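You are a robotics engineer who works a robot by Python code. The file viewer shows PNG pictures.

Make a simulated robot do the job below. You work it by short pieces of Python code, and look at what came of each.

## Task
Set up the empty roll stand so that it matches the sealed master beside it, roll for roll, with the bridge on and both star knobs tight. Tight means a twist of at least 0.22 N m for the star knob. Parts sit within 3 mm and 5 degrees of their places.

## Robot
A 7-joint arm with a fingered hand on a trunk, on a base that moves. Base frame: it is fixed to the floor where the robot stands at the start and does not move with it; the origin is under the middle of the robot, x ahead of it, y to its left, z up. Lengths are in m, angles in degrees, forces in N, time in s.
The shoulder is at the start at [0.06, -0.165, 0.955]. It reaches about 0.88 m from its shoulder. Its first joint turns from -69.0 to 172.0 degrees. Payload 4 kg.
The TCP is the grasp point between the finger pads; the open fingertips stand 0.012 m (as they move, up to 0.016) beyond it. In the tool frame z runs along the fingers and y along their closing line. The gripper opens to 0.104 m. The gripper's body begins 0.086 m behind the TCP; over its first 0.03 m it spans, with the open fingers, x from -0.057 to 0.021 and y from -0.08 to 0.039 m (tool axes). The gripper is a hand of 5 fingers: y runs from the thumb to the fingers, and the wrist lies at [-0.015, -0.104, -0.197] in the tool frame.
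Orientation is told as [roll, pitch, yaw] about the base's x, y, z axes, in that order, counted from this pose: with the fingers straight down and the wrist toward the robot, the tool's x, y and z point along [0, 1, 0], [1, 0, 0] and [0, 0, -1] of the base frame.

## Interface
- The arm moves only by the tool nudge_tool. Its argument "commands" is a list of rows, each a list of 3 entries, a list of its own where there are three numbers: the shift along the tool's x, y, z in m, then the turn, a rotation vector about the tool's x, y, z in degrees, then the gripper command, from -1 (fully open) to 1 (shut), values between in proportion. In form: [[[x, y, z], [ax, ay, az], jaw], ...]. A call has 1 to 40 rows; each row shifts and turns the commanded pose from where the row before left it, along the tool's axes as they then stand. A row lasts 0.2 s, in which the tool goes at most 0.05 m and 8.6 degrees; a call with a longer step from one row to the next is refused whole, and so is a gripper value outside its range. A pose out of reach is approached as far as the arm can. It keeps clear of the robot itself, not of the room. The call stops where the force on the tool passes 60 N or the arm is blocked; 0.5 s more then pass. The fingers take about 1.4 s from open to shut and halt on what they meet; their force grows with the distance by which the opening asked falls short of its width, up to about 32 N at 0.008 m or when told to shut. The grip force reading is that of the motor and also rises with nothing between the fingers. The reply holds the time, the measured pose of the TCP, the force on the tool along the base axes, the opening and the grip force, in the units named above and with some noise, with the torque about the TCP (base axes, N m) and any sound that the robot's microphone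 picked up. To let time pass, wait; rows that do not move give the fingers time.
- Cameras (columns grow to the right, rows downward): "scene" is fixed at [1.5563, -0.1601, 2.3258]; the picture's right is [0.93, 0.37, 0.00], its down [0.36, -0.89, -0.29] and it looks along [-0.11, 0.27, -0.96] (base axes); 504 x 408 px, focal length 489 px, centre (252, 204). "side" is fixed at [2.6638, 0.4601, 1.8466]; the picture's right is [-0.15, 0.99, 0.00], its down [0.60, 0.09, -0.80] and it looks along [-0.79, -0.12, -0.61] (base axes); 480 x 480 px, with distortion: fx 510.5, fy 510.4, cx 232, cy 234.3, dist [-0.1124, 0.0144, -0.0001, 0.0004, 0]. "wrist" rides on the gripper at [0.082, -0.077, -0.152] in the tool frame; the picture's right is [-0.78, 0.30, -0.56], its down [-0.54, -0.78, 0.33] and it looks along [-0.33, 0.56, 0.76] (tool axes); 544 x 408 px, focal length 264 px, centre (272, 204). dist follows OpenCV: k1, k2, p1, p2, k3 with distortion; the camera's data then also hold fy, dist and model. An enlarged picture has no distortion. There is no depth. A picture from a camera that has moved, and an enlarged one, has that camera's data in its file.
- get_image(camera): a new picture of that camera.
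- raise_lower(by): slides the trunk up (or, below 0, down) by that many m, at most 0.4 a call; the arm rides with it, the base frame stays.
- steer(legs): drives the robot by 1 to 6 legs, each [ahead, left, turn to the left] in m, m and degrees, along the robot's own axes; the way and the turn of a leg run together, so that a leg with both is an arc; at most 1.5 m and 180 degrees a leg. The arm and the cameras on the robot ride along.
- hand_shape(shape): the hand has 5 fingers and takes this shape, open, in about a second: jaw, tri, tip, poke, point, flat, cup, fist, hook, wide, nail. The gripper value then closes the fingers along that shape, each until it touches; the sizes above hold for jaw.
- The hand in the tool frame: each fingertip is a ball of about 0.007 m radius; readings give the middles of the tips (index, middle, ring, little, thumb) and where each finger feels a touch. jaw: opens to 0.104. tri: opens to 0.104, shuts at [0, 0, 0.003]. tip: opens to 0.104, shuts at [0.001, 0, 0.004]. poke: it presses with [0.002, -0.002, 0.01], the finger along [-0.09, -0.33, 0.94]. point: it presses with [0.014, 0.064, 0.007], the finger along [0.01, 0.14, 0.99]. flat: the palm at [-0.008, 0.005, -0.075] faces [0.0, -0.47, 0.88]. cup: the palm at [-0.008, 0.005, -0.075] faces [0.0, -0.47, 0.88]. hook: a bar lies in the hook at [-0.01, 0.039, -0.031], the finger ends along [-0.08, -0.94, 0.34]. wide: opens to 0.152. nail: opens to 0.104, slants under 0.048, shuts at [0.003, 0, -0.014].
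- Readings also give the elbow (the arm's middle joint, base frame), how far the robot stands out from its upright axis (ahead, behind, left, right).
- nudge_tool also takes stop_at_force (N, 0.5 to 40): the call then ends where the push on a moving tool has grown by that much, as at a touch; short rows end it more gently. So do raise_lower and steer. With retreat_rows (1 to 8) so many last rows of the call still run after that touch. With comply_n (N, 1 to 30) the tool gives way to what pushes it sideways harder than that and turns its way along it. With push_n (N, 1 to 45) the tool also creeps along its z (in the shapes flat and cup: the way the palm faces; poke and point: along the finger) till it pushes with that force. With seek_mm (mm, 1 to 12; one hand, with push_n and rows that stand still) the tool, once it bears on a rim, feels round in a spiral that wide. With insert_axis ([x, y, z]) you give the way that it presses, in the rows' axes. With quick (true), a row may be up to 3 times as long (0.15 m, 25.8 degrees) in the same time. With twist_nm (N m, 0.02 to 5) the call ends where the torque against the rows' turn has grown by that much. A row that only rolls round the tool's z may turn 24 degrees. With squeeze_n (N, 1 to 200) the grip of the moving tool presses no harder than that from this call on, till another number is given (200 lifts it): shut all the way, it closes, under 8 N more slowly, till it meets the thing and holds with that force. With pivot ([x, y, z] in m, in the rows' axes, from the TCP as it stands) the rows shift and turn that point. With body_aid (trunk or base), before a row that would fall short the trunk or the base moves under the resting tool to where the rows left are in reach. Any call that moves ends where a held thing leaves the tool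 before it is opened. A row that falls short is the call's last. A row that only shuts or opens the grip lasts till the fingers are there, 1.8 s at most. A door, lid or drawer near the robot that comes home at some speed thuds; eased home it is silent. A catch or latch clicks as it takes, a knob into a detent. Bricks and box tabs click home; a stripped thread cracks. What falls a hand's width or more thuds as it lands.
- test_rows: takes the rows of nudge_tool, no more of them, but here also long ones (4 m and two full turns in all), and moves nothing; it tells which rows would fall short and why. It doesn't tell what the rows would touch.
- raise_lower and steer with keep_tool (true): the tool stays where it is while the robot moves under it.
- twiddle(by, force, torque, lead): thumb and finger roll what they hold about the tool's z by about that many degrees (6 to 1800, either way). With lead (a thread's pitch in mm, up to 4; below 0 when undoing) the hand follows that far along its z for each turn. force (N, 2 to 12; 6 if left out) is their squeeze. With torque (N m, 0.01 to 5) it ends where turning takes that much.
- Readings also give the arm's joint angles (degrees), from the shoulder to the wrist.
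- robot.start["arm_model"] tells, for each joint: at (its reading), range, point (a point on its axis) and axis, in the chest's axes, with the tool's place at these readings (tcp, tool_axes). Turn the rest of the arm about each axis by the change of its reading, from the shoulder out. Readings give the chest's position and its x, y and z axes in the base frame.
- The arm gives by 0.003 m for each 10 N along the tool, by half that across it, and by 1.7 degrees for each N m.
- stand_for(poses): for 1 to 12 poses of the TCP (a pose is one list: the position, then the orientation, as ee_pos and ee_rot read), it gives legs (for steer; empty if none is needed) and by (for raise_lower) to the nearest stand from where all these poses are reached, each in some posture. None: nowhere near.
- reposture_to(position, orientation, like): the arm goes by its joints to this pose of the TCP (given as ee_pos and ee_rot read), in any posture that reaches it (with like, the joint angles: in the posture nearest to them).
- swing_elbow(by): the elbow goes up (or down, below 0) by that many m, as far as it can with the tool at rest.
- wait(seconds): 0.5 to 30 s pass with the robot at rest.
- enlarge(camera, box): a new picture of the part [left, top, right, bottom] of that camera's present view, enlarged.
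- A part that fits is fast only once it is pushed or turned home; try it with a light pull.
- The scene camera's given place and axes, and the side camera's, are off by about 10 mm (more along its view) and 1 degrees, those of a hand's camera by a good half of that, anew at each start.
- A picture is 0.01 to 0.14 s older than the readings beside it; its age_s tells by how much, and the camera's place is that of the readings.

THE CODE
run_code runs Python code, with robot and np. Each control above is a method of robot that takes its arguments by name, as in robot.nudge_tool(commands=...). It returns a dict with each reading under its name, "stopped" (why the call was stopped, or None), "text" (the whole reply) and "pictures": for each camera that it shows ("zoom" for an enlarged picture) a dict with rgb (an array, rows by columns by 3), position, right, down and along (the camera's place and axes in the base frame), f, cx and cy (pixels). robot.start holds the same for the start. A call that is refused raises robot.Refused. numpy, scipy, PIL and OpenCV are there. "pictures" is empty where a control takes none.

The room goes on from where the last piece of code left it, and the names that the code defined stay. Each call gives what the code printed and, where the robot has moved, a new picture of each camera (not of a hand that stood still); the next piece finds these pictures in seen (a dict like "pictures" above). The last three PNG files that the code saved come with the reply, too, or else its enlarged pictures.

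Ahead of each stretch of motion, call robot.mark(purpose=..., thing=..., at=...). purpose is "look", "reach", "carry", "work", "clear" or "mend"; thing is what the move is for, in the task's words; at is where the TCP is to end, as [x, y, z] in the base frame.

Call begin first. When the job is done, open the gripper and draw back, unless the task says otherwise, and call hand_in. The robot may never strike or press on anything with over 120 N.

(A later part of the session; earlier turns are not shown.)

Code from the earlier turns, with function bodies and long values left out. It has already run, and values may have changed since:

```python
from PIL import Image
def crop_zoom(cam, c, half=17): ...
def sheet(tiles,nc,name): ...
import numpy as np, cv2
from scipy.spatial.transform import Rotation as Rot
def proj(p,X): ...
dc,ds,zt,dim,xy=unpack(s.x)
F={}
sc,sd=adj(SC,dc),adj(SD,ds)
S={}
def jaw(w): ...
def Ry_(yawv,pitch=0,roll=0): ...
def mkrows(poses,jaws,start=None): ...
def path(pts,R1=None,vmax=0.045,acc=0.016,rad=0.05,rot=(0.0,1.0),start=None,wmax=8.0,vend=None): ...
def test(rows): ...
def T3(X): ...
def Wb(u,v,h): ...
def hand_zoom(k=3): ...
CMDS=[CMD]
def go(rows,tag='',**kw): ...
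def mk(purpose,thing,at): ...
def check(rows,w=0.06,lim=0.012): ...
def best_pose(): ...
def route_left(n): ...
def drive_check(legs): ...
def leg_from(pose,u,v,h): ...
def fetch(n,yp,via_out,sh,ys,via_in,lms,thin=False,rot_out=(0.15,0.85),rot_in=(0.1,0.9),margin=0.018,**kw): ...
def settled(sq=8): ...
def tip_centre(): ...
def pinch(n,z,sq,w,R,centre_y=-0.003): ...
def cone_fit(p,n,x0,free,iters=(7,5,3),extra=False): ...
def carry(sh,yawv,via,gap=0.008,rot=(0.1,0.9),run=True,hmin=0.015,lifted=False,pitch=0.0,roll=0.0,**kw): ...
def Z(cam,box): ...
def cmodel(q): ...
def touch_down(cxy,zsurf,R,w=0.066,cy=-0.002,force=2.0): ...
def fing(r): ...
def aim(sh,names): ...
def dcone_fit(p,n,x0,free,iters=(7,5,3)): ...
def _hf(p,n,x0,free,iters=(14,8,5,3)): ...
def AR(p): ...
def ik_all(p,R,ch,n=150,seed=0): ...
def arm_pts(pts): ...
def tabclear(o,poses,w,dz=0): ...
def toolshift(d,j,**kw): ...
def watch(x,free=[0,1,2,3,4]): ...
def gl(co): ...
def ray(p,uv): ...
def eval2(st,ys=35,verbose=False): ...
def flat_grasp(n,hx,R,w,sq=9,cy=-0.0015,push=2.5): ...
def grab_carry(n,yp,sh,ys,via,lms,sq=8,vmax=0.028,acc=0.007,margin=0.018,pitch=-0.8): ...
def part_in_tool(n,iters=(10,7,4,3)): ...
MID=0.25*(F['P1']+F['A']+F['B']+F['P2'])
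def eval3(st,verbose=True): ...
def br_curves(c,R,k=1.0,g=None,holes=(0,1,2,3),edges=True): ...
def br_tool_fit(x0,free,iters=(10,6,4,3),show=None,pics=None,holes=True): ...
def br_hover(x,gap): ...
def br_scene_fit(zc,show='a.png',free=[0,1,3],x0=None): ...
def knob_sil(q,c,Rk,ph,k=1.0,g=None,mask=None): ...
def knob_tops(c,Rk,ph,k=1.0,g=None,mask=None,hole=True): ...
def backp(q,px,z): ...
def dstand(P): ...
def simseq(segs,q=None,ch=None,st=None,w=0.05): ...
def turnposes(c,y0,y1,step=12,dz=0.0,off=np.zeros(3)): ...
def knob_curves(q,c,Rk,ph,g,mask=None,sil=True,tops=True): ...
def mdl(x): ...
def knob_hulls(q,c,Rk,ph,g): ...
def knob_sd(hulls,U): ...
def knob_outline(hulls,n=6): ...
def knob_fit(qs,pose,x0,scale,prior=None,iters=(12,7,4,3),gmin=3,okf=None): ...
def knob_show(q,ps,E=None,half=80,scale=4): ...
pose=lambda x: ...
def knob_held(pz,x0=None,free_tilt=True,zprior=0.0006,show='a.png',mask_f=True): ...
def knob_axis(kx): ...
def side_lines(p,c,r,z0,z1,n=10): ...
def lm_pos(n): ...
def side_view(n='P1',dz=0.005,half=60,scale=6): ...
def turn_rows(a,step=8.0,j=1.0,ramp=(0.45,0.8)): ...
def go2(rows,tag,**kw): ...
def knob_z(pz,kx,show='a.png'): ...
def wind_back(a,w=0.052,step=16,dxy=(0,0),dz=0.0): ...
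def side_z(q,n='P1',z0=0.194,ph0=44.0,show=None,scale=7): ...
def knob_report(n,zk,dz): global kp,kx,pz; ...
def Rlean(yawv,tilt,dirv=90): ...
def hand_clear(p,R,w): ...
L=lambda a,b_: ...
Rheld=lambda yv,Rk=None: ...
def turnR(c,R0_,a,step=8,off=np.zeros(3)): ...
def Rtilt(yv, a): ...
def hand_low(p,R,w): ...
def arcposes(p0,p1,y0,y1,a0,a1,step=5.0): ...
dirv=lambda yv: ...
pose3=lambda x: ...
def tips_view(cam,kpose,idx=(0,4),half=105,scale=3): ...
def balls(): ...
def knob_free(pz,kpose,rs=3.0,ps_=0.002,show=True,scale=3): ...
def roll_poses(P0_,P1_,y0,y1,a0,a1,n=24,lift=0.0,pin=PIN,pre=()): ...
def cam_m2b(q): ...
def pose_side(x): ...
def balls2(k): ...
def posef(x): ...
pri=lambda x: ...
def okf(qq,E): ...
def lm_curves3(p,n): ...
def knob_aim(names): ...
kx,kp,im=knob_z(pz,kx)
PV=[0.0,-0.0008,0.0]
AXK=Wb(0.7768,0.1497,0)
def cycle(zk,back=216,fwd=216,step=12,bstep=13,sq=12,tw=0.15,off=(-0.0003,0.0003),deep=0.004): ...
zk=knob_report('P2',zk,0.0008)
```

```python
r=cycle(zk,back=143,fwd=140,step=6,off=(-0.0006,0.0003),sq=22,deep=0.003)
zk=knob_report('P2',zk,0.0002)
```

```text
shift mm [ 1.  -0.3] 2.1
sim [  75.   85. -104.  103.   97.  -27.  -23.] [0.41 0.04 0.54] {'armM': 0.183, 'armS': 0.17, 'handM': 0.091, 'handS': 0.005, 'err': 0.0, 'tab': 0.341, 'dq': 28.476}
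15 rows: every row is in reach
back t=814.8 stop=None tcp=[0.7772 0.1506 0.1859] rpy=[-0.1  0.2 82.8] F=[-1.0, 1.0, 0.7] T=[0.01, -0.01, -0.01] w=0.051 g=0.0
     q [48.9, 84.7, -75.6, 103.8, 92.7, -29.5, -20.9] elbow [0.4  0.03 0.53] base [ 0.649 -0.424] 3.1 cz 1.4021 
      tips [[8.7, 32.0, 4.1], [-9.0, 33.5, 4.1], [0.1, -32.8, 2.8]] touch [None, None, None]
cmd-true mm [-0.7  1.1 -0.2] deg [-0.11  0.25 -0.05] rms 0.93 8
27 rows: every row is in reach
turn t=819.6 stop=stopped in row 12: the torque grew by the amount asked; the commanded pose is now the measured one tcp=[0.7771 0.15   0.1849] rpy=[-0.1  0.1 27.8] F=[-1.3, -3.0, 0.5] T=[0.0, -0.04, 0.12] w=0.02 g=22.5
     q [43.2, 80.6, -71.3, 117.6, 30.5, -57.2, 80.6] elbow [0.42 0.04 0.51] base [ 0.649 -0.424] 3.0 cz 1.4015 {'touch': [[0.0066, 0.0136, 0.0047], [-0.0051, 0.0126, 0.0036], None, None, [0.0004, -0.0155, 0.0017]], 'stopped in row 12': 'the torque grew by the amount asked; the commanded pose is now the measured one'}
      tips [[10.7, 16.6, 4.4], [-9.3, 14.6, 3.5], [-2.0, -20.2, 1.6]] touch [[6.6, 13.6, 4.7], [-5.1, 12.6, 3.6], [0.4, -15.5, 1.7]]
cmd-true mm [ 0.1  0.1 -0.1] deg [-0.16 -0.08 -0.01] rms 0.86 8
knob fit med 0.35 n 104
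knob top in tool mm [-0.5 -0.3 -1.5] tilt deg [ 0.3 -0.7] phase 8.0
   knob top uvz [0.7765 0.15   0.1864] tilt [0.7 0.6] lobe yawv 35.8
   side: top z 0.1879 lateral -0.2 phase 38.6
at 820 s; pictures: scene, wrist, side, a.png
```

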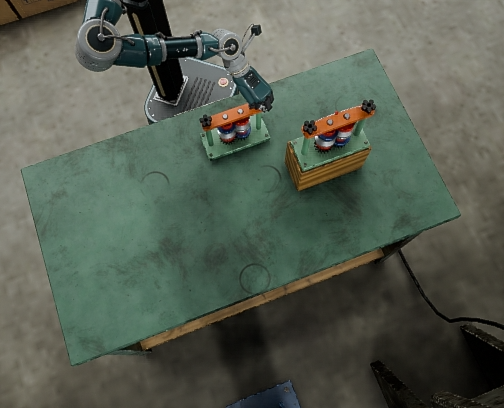

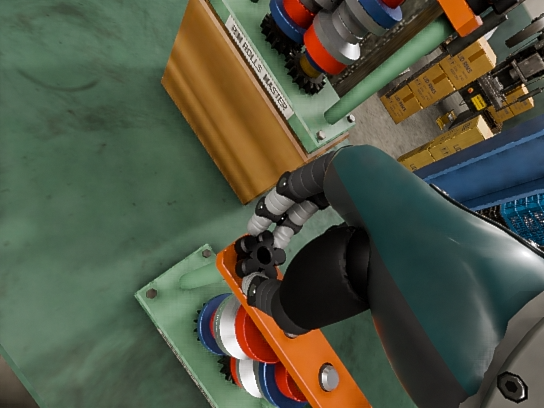

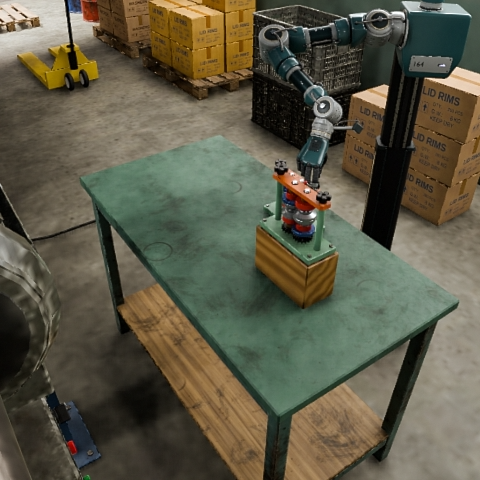

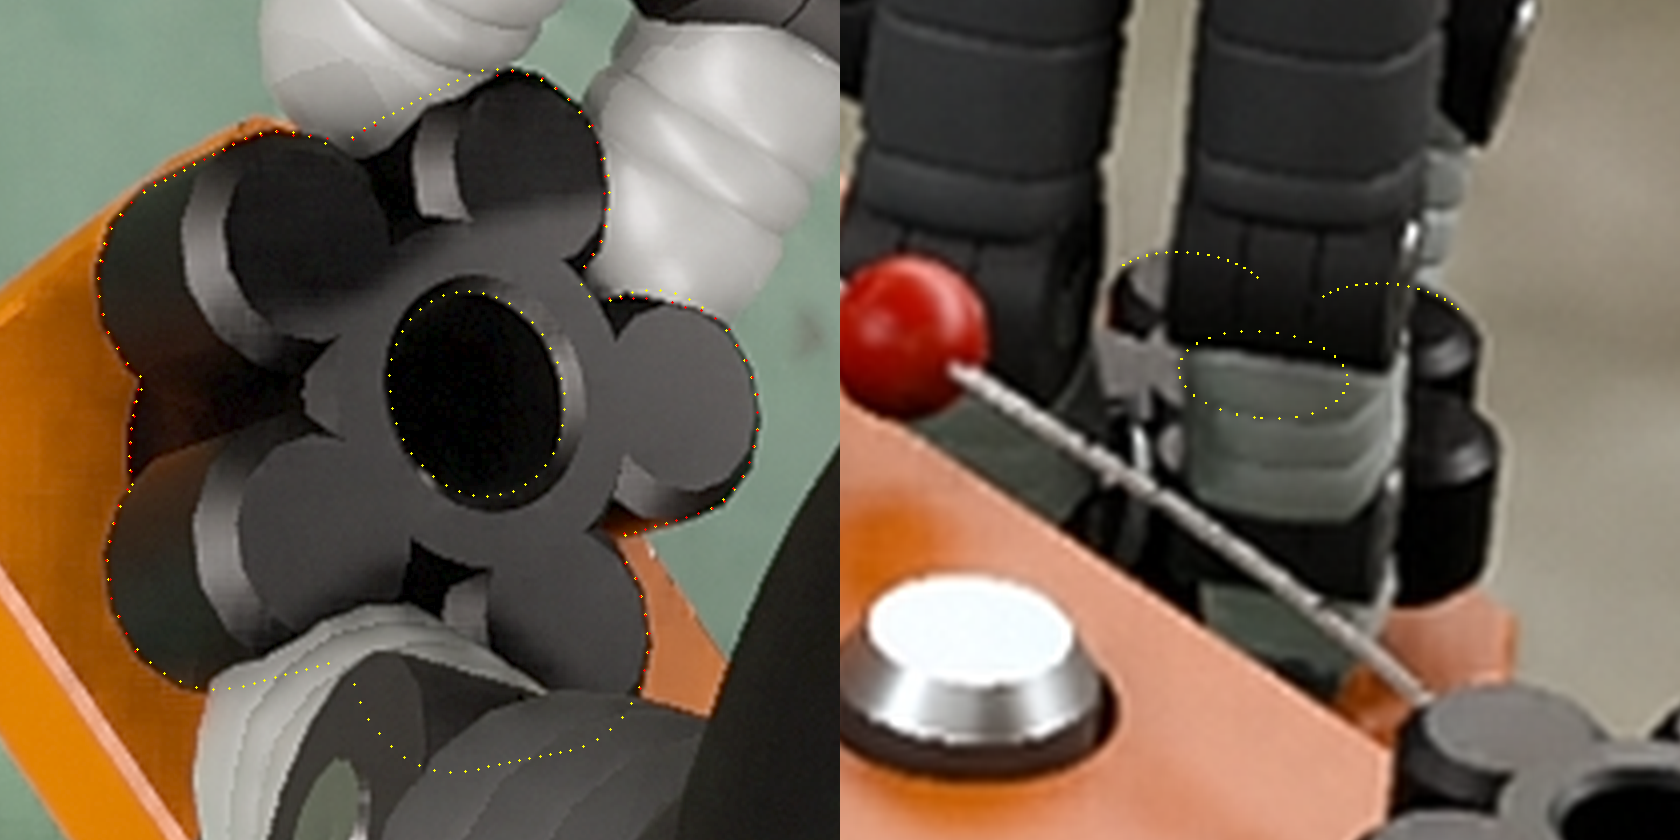

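```python
rows=turn_rows(30,2.0,ramp=(1,))
if test(rows):
    r=go2(rows,'tighten',pivot=PV,twist_nm=0.24,squeeze_n=28); print(r.get('heard'))
    pz=hand_zoom(3.2); kx,kp,im=knob_z(pz,kx); im.save('a.png')
```

```text
15 rows: every row is in reach
tighten t=824.8 stop=None tcp=[0.7773 0.1492 0.1854] rpy=[ 0.1 -0.1 -1.2] F=[-2.4, 0.8, 0.7] T=[-0.01, -0.08, 0.31] w=0.019 g=28.2
     q [43.1, 72.0, -67.9, 116.8, 29.9, -82.7, 103.9] elbow [0.45 0.05 0.47] base [ 0.649 -0.424] 3.1 cz 1.4013 {'touch': [[0.0049, 0.016, 0.0035], [-0.0067, 0.0115, 0.0036], None, None, [0.0005, -0.016, 0.0026]]}
      tips [[8.4, 17.9, 4.1], [-9.6, 13.8, 2.7], [-2.6, -19.2, 2.7]] touch [[4.9, 16.0, 3.5], [-6.7, 11.5, 3.6], [0.5, -16.0, 2.6]]
cmd-true mm [ 0.8 -0.9 -0.5] deg [-0.17  0.11 -0.88] rms 0.87 8
None
knob fit med 0.27 n 101
knob top in tool mm [-1.2  0.2 -1. ] tilt deg [ 0.1 -0.5] phase 6.0
   knob top uvz [0.776  0.1493 0.1865] tilt [0.3 0.2] lobe yawv 4.8
at 825 s; pictures: scene, wrist, side, a.png
```

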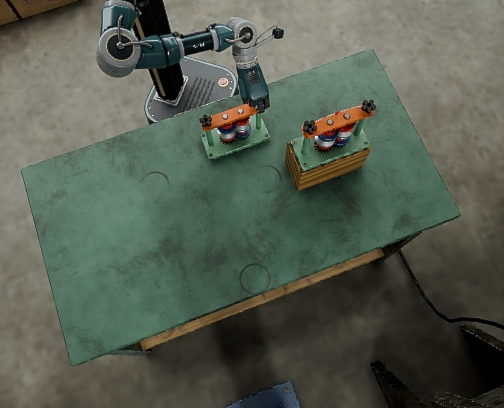

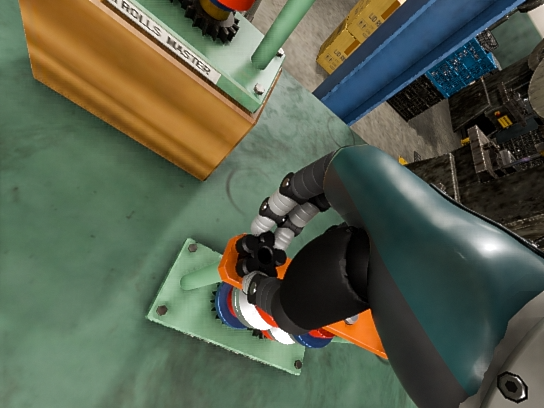

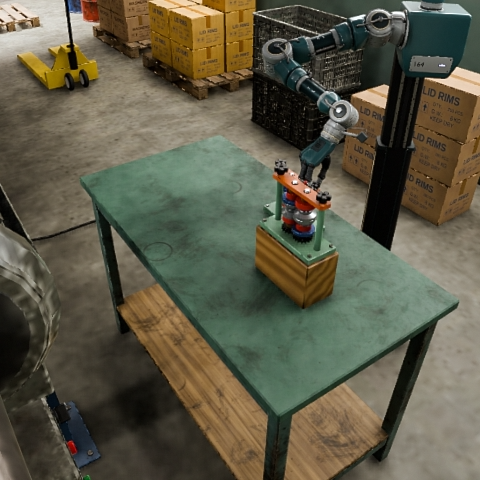

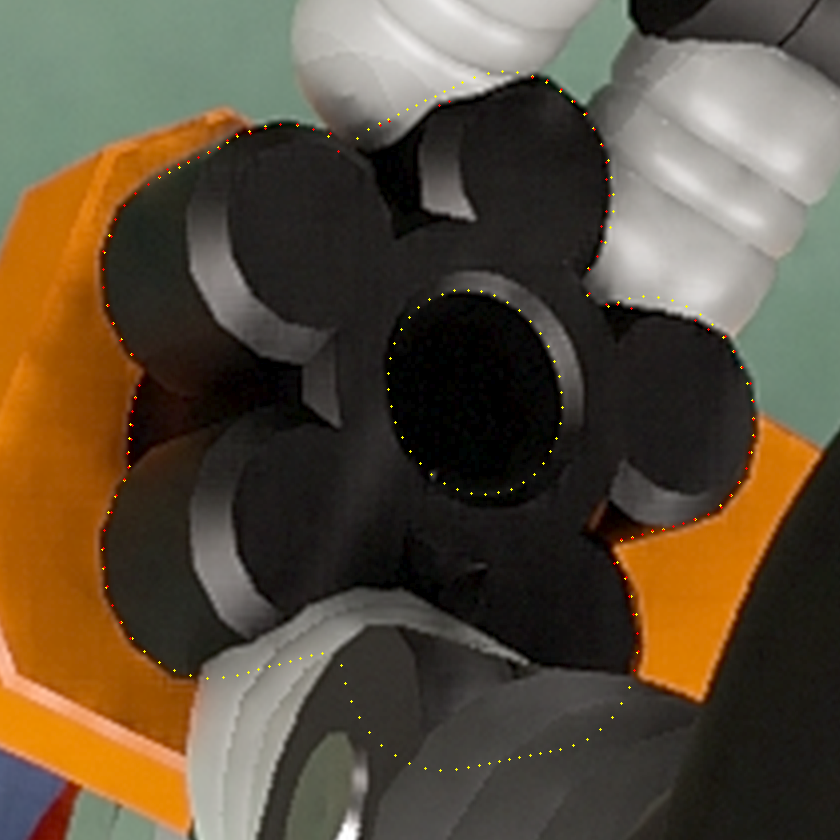

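```python
t,Rt=best_pose(); end=Wb(0.86,0.04,0.29); mk('clear','star knob',end)
c,Rc=CMDS[0]; ps=path([c+[0,0,0.07],end],Rc,start=CMDS[0],rad=0.06,vmax=0.035,acc=0.012)
js=list(np.linspace(jaw(0.052),-1,len(ps))); js[0]=jaw(0.052)
rows=[[[0,0,0],[0,0,0],jaw(0.052)]]+mkrows(ps,js,start=CMDS[0]); ok,res=check(rows,0.06)
if ok:
    r=go(rows,'clear'); print(r.get('heard'))
    q2,_=side_view('P1'); z1,i1=side_z(q2,'P1',z0=0.1885,ph0=25); q2,_=side_view('P2'); z2,i2=side_z(q2,'P2',z0=0.1882,ph0=4); sheet([i1,i2],2,'a.png')
    pa,_=crop_zoom('scene',proj(sc,np.r_[MID[:2],zt+0.11])[0]); cm=0.5*(F['mA']+F['mB']); pb,_=crop_zoom('scene',proj(sc,cm-[0,0,0.06])[0])
    sheet([Image.fromarray(p['rgb']).resize((958,775),Image.LANCZOS) for p in(pa,pb)],2,'b.png')
    Image.fromarray(S['full']['rgb']).resize((1360,1020),Image.LANCZOS).save('c.png')
```

```text
sim [  78.   57.  -89.  128.   47. -107.  120.] [0.56 0.09 0.51] {'armM': 0.233, 'armS': 0.184, 'handM': 0.093, 'handS': 0.015, 'err': 0.0, 'tab': 0.343, 'dq': 10.304}
10 rows: every row is in reach
clear t=828.2 stop=None tcp=[0.86   0.0392 0.2944] rpy=[ 0.1 -0.  -2. ] F=[-1.1, 0.0, 0.5] T=[-0.01, 0.0, 0.02] w=0.099 g=0.1
     q [59.2, 54.8, -67.2, 129.1, 40.0, -115.7, 111.7] elbow [0.56 0.07 0.45] base [ 0.649 -0.424] 3.0 cz 1.3996 
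     true-cmd mm [-0.5  0.6  0.5] deg [ 0.16 -0.06  0.1 ]
None
   side: top z 0.18862 lateral -0.2 phase 25.5
   side: top z 0.18836 lateral -0.1 phase 6.0
at 828 s; pictures: scene, wrist, side, a.png, b.png, c.png
```

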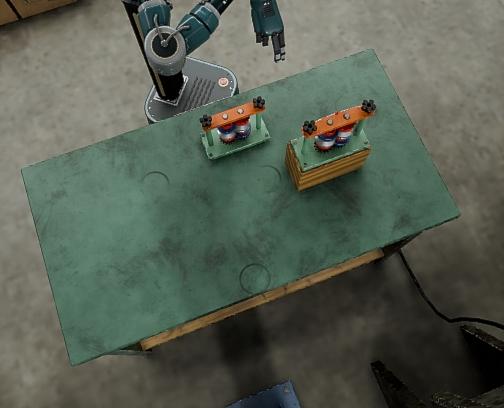

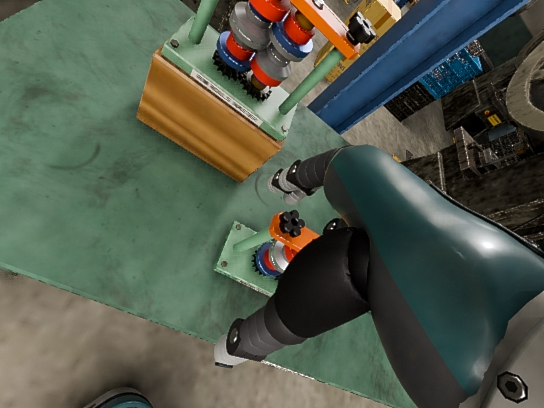

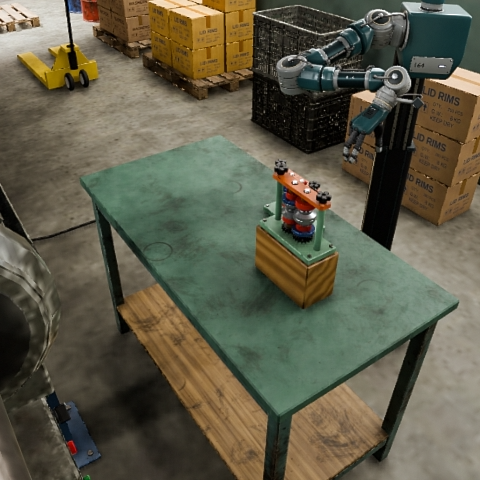

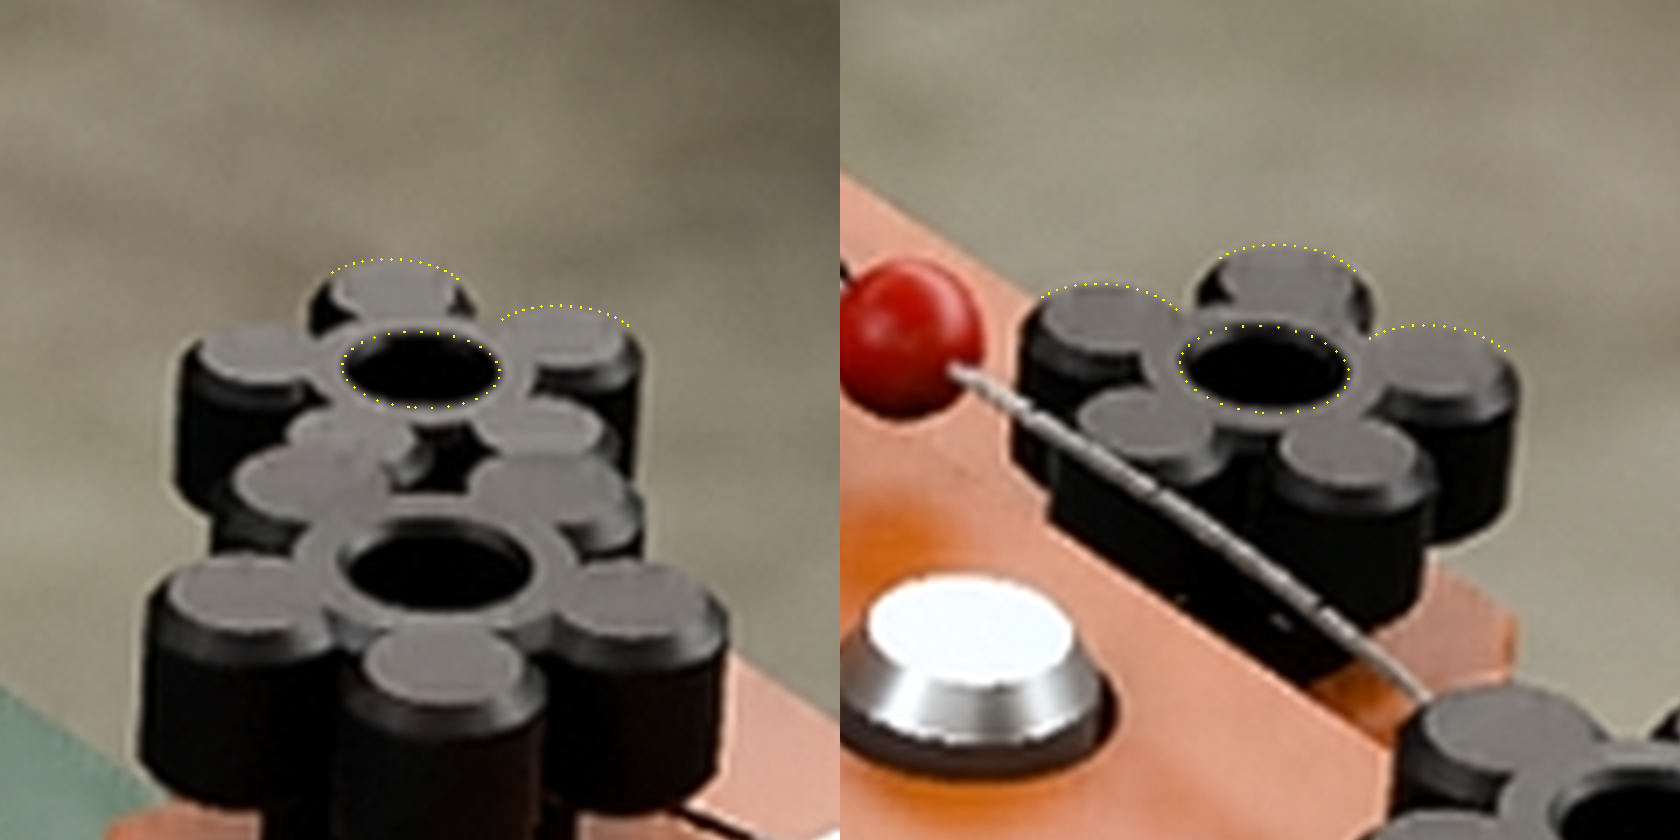

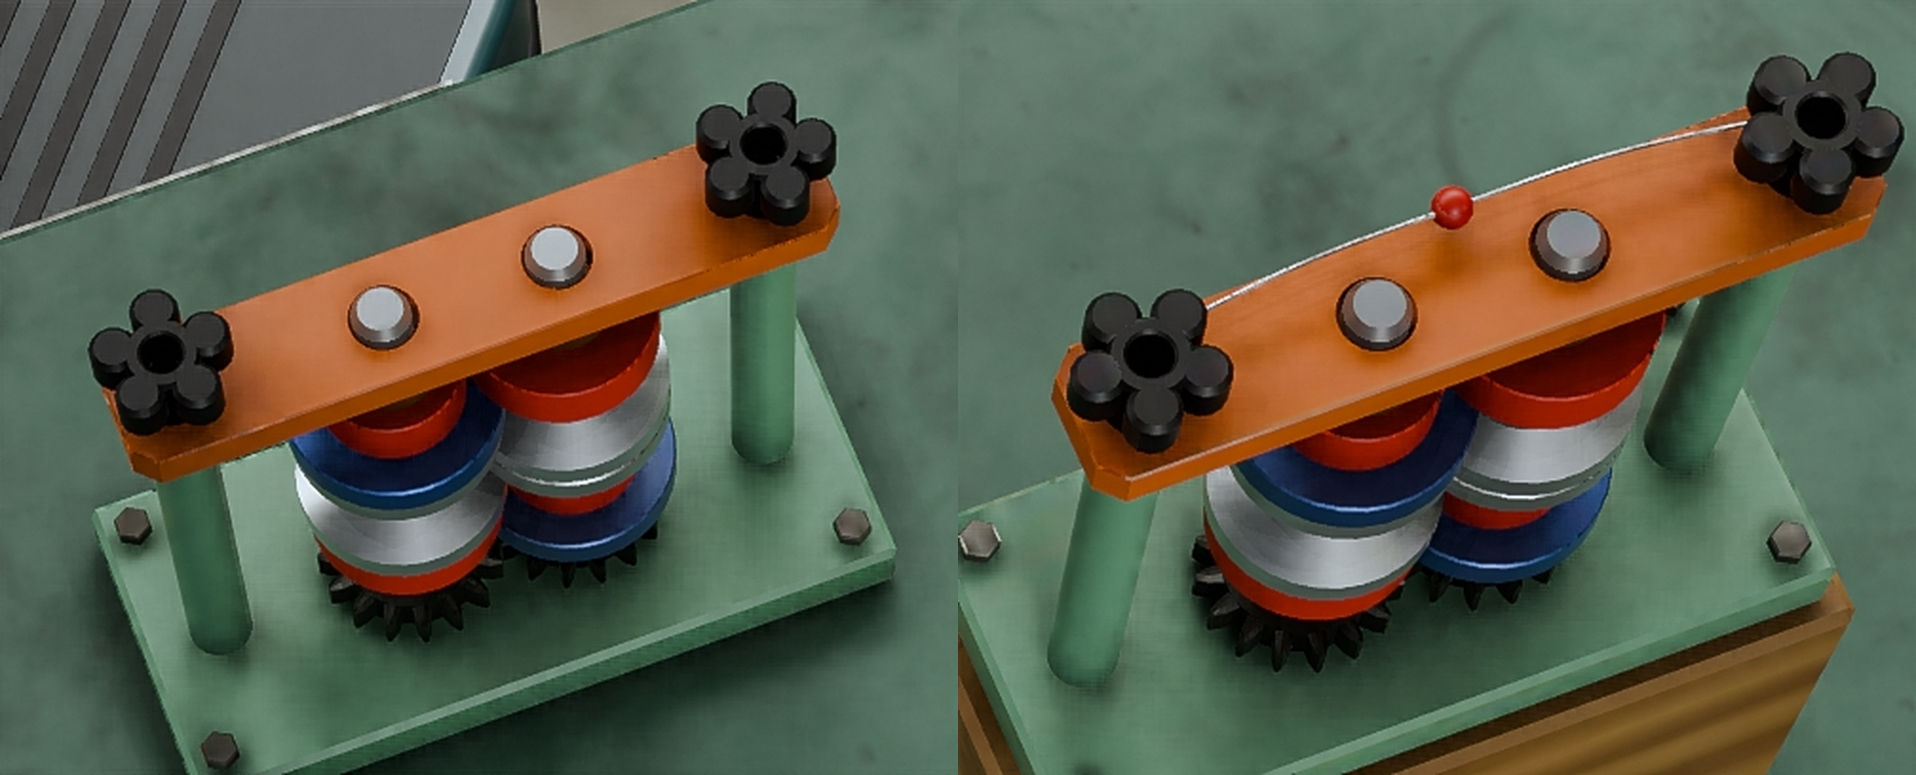

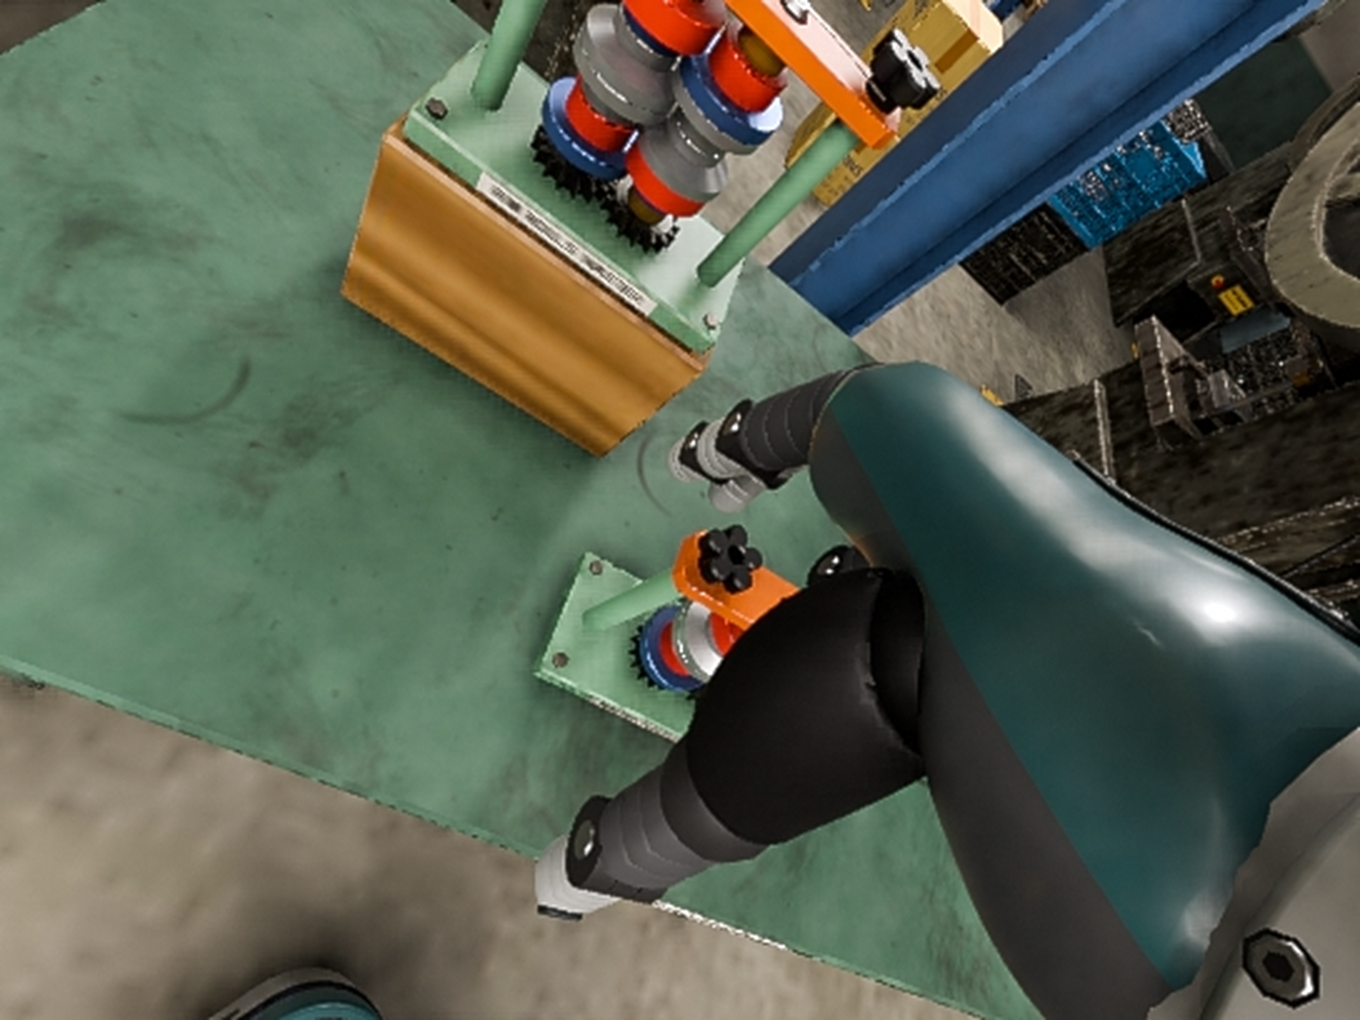

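Request:
hand_in()

```text
Handed in.
```

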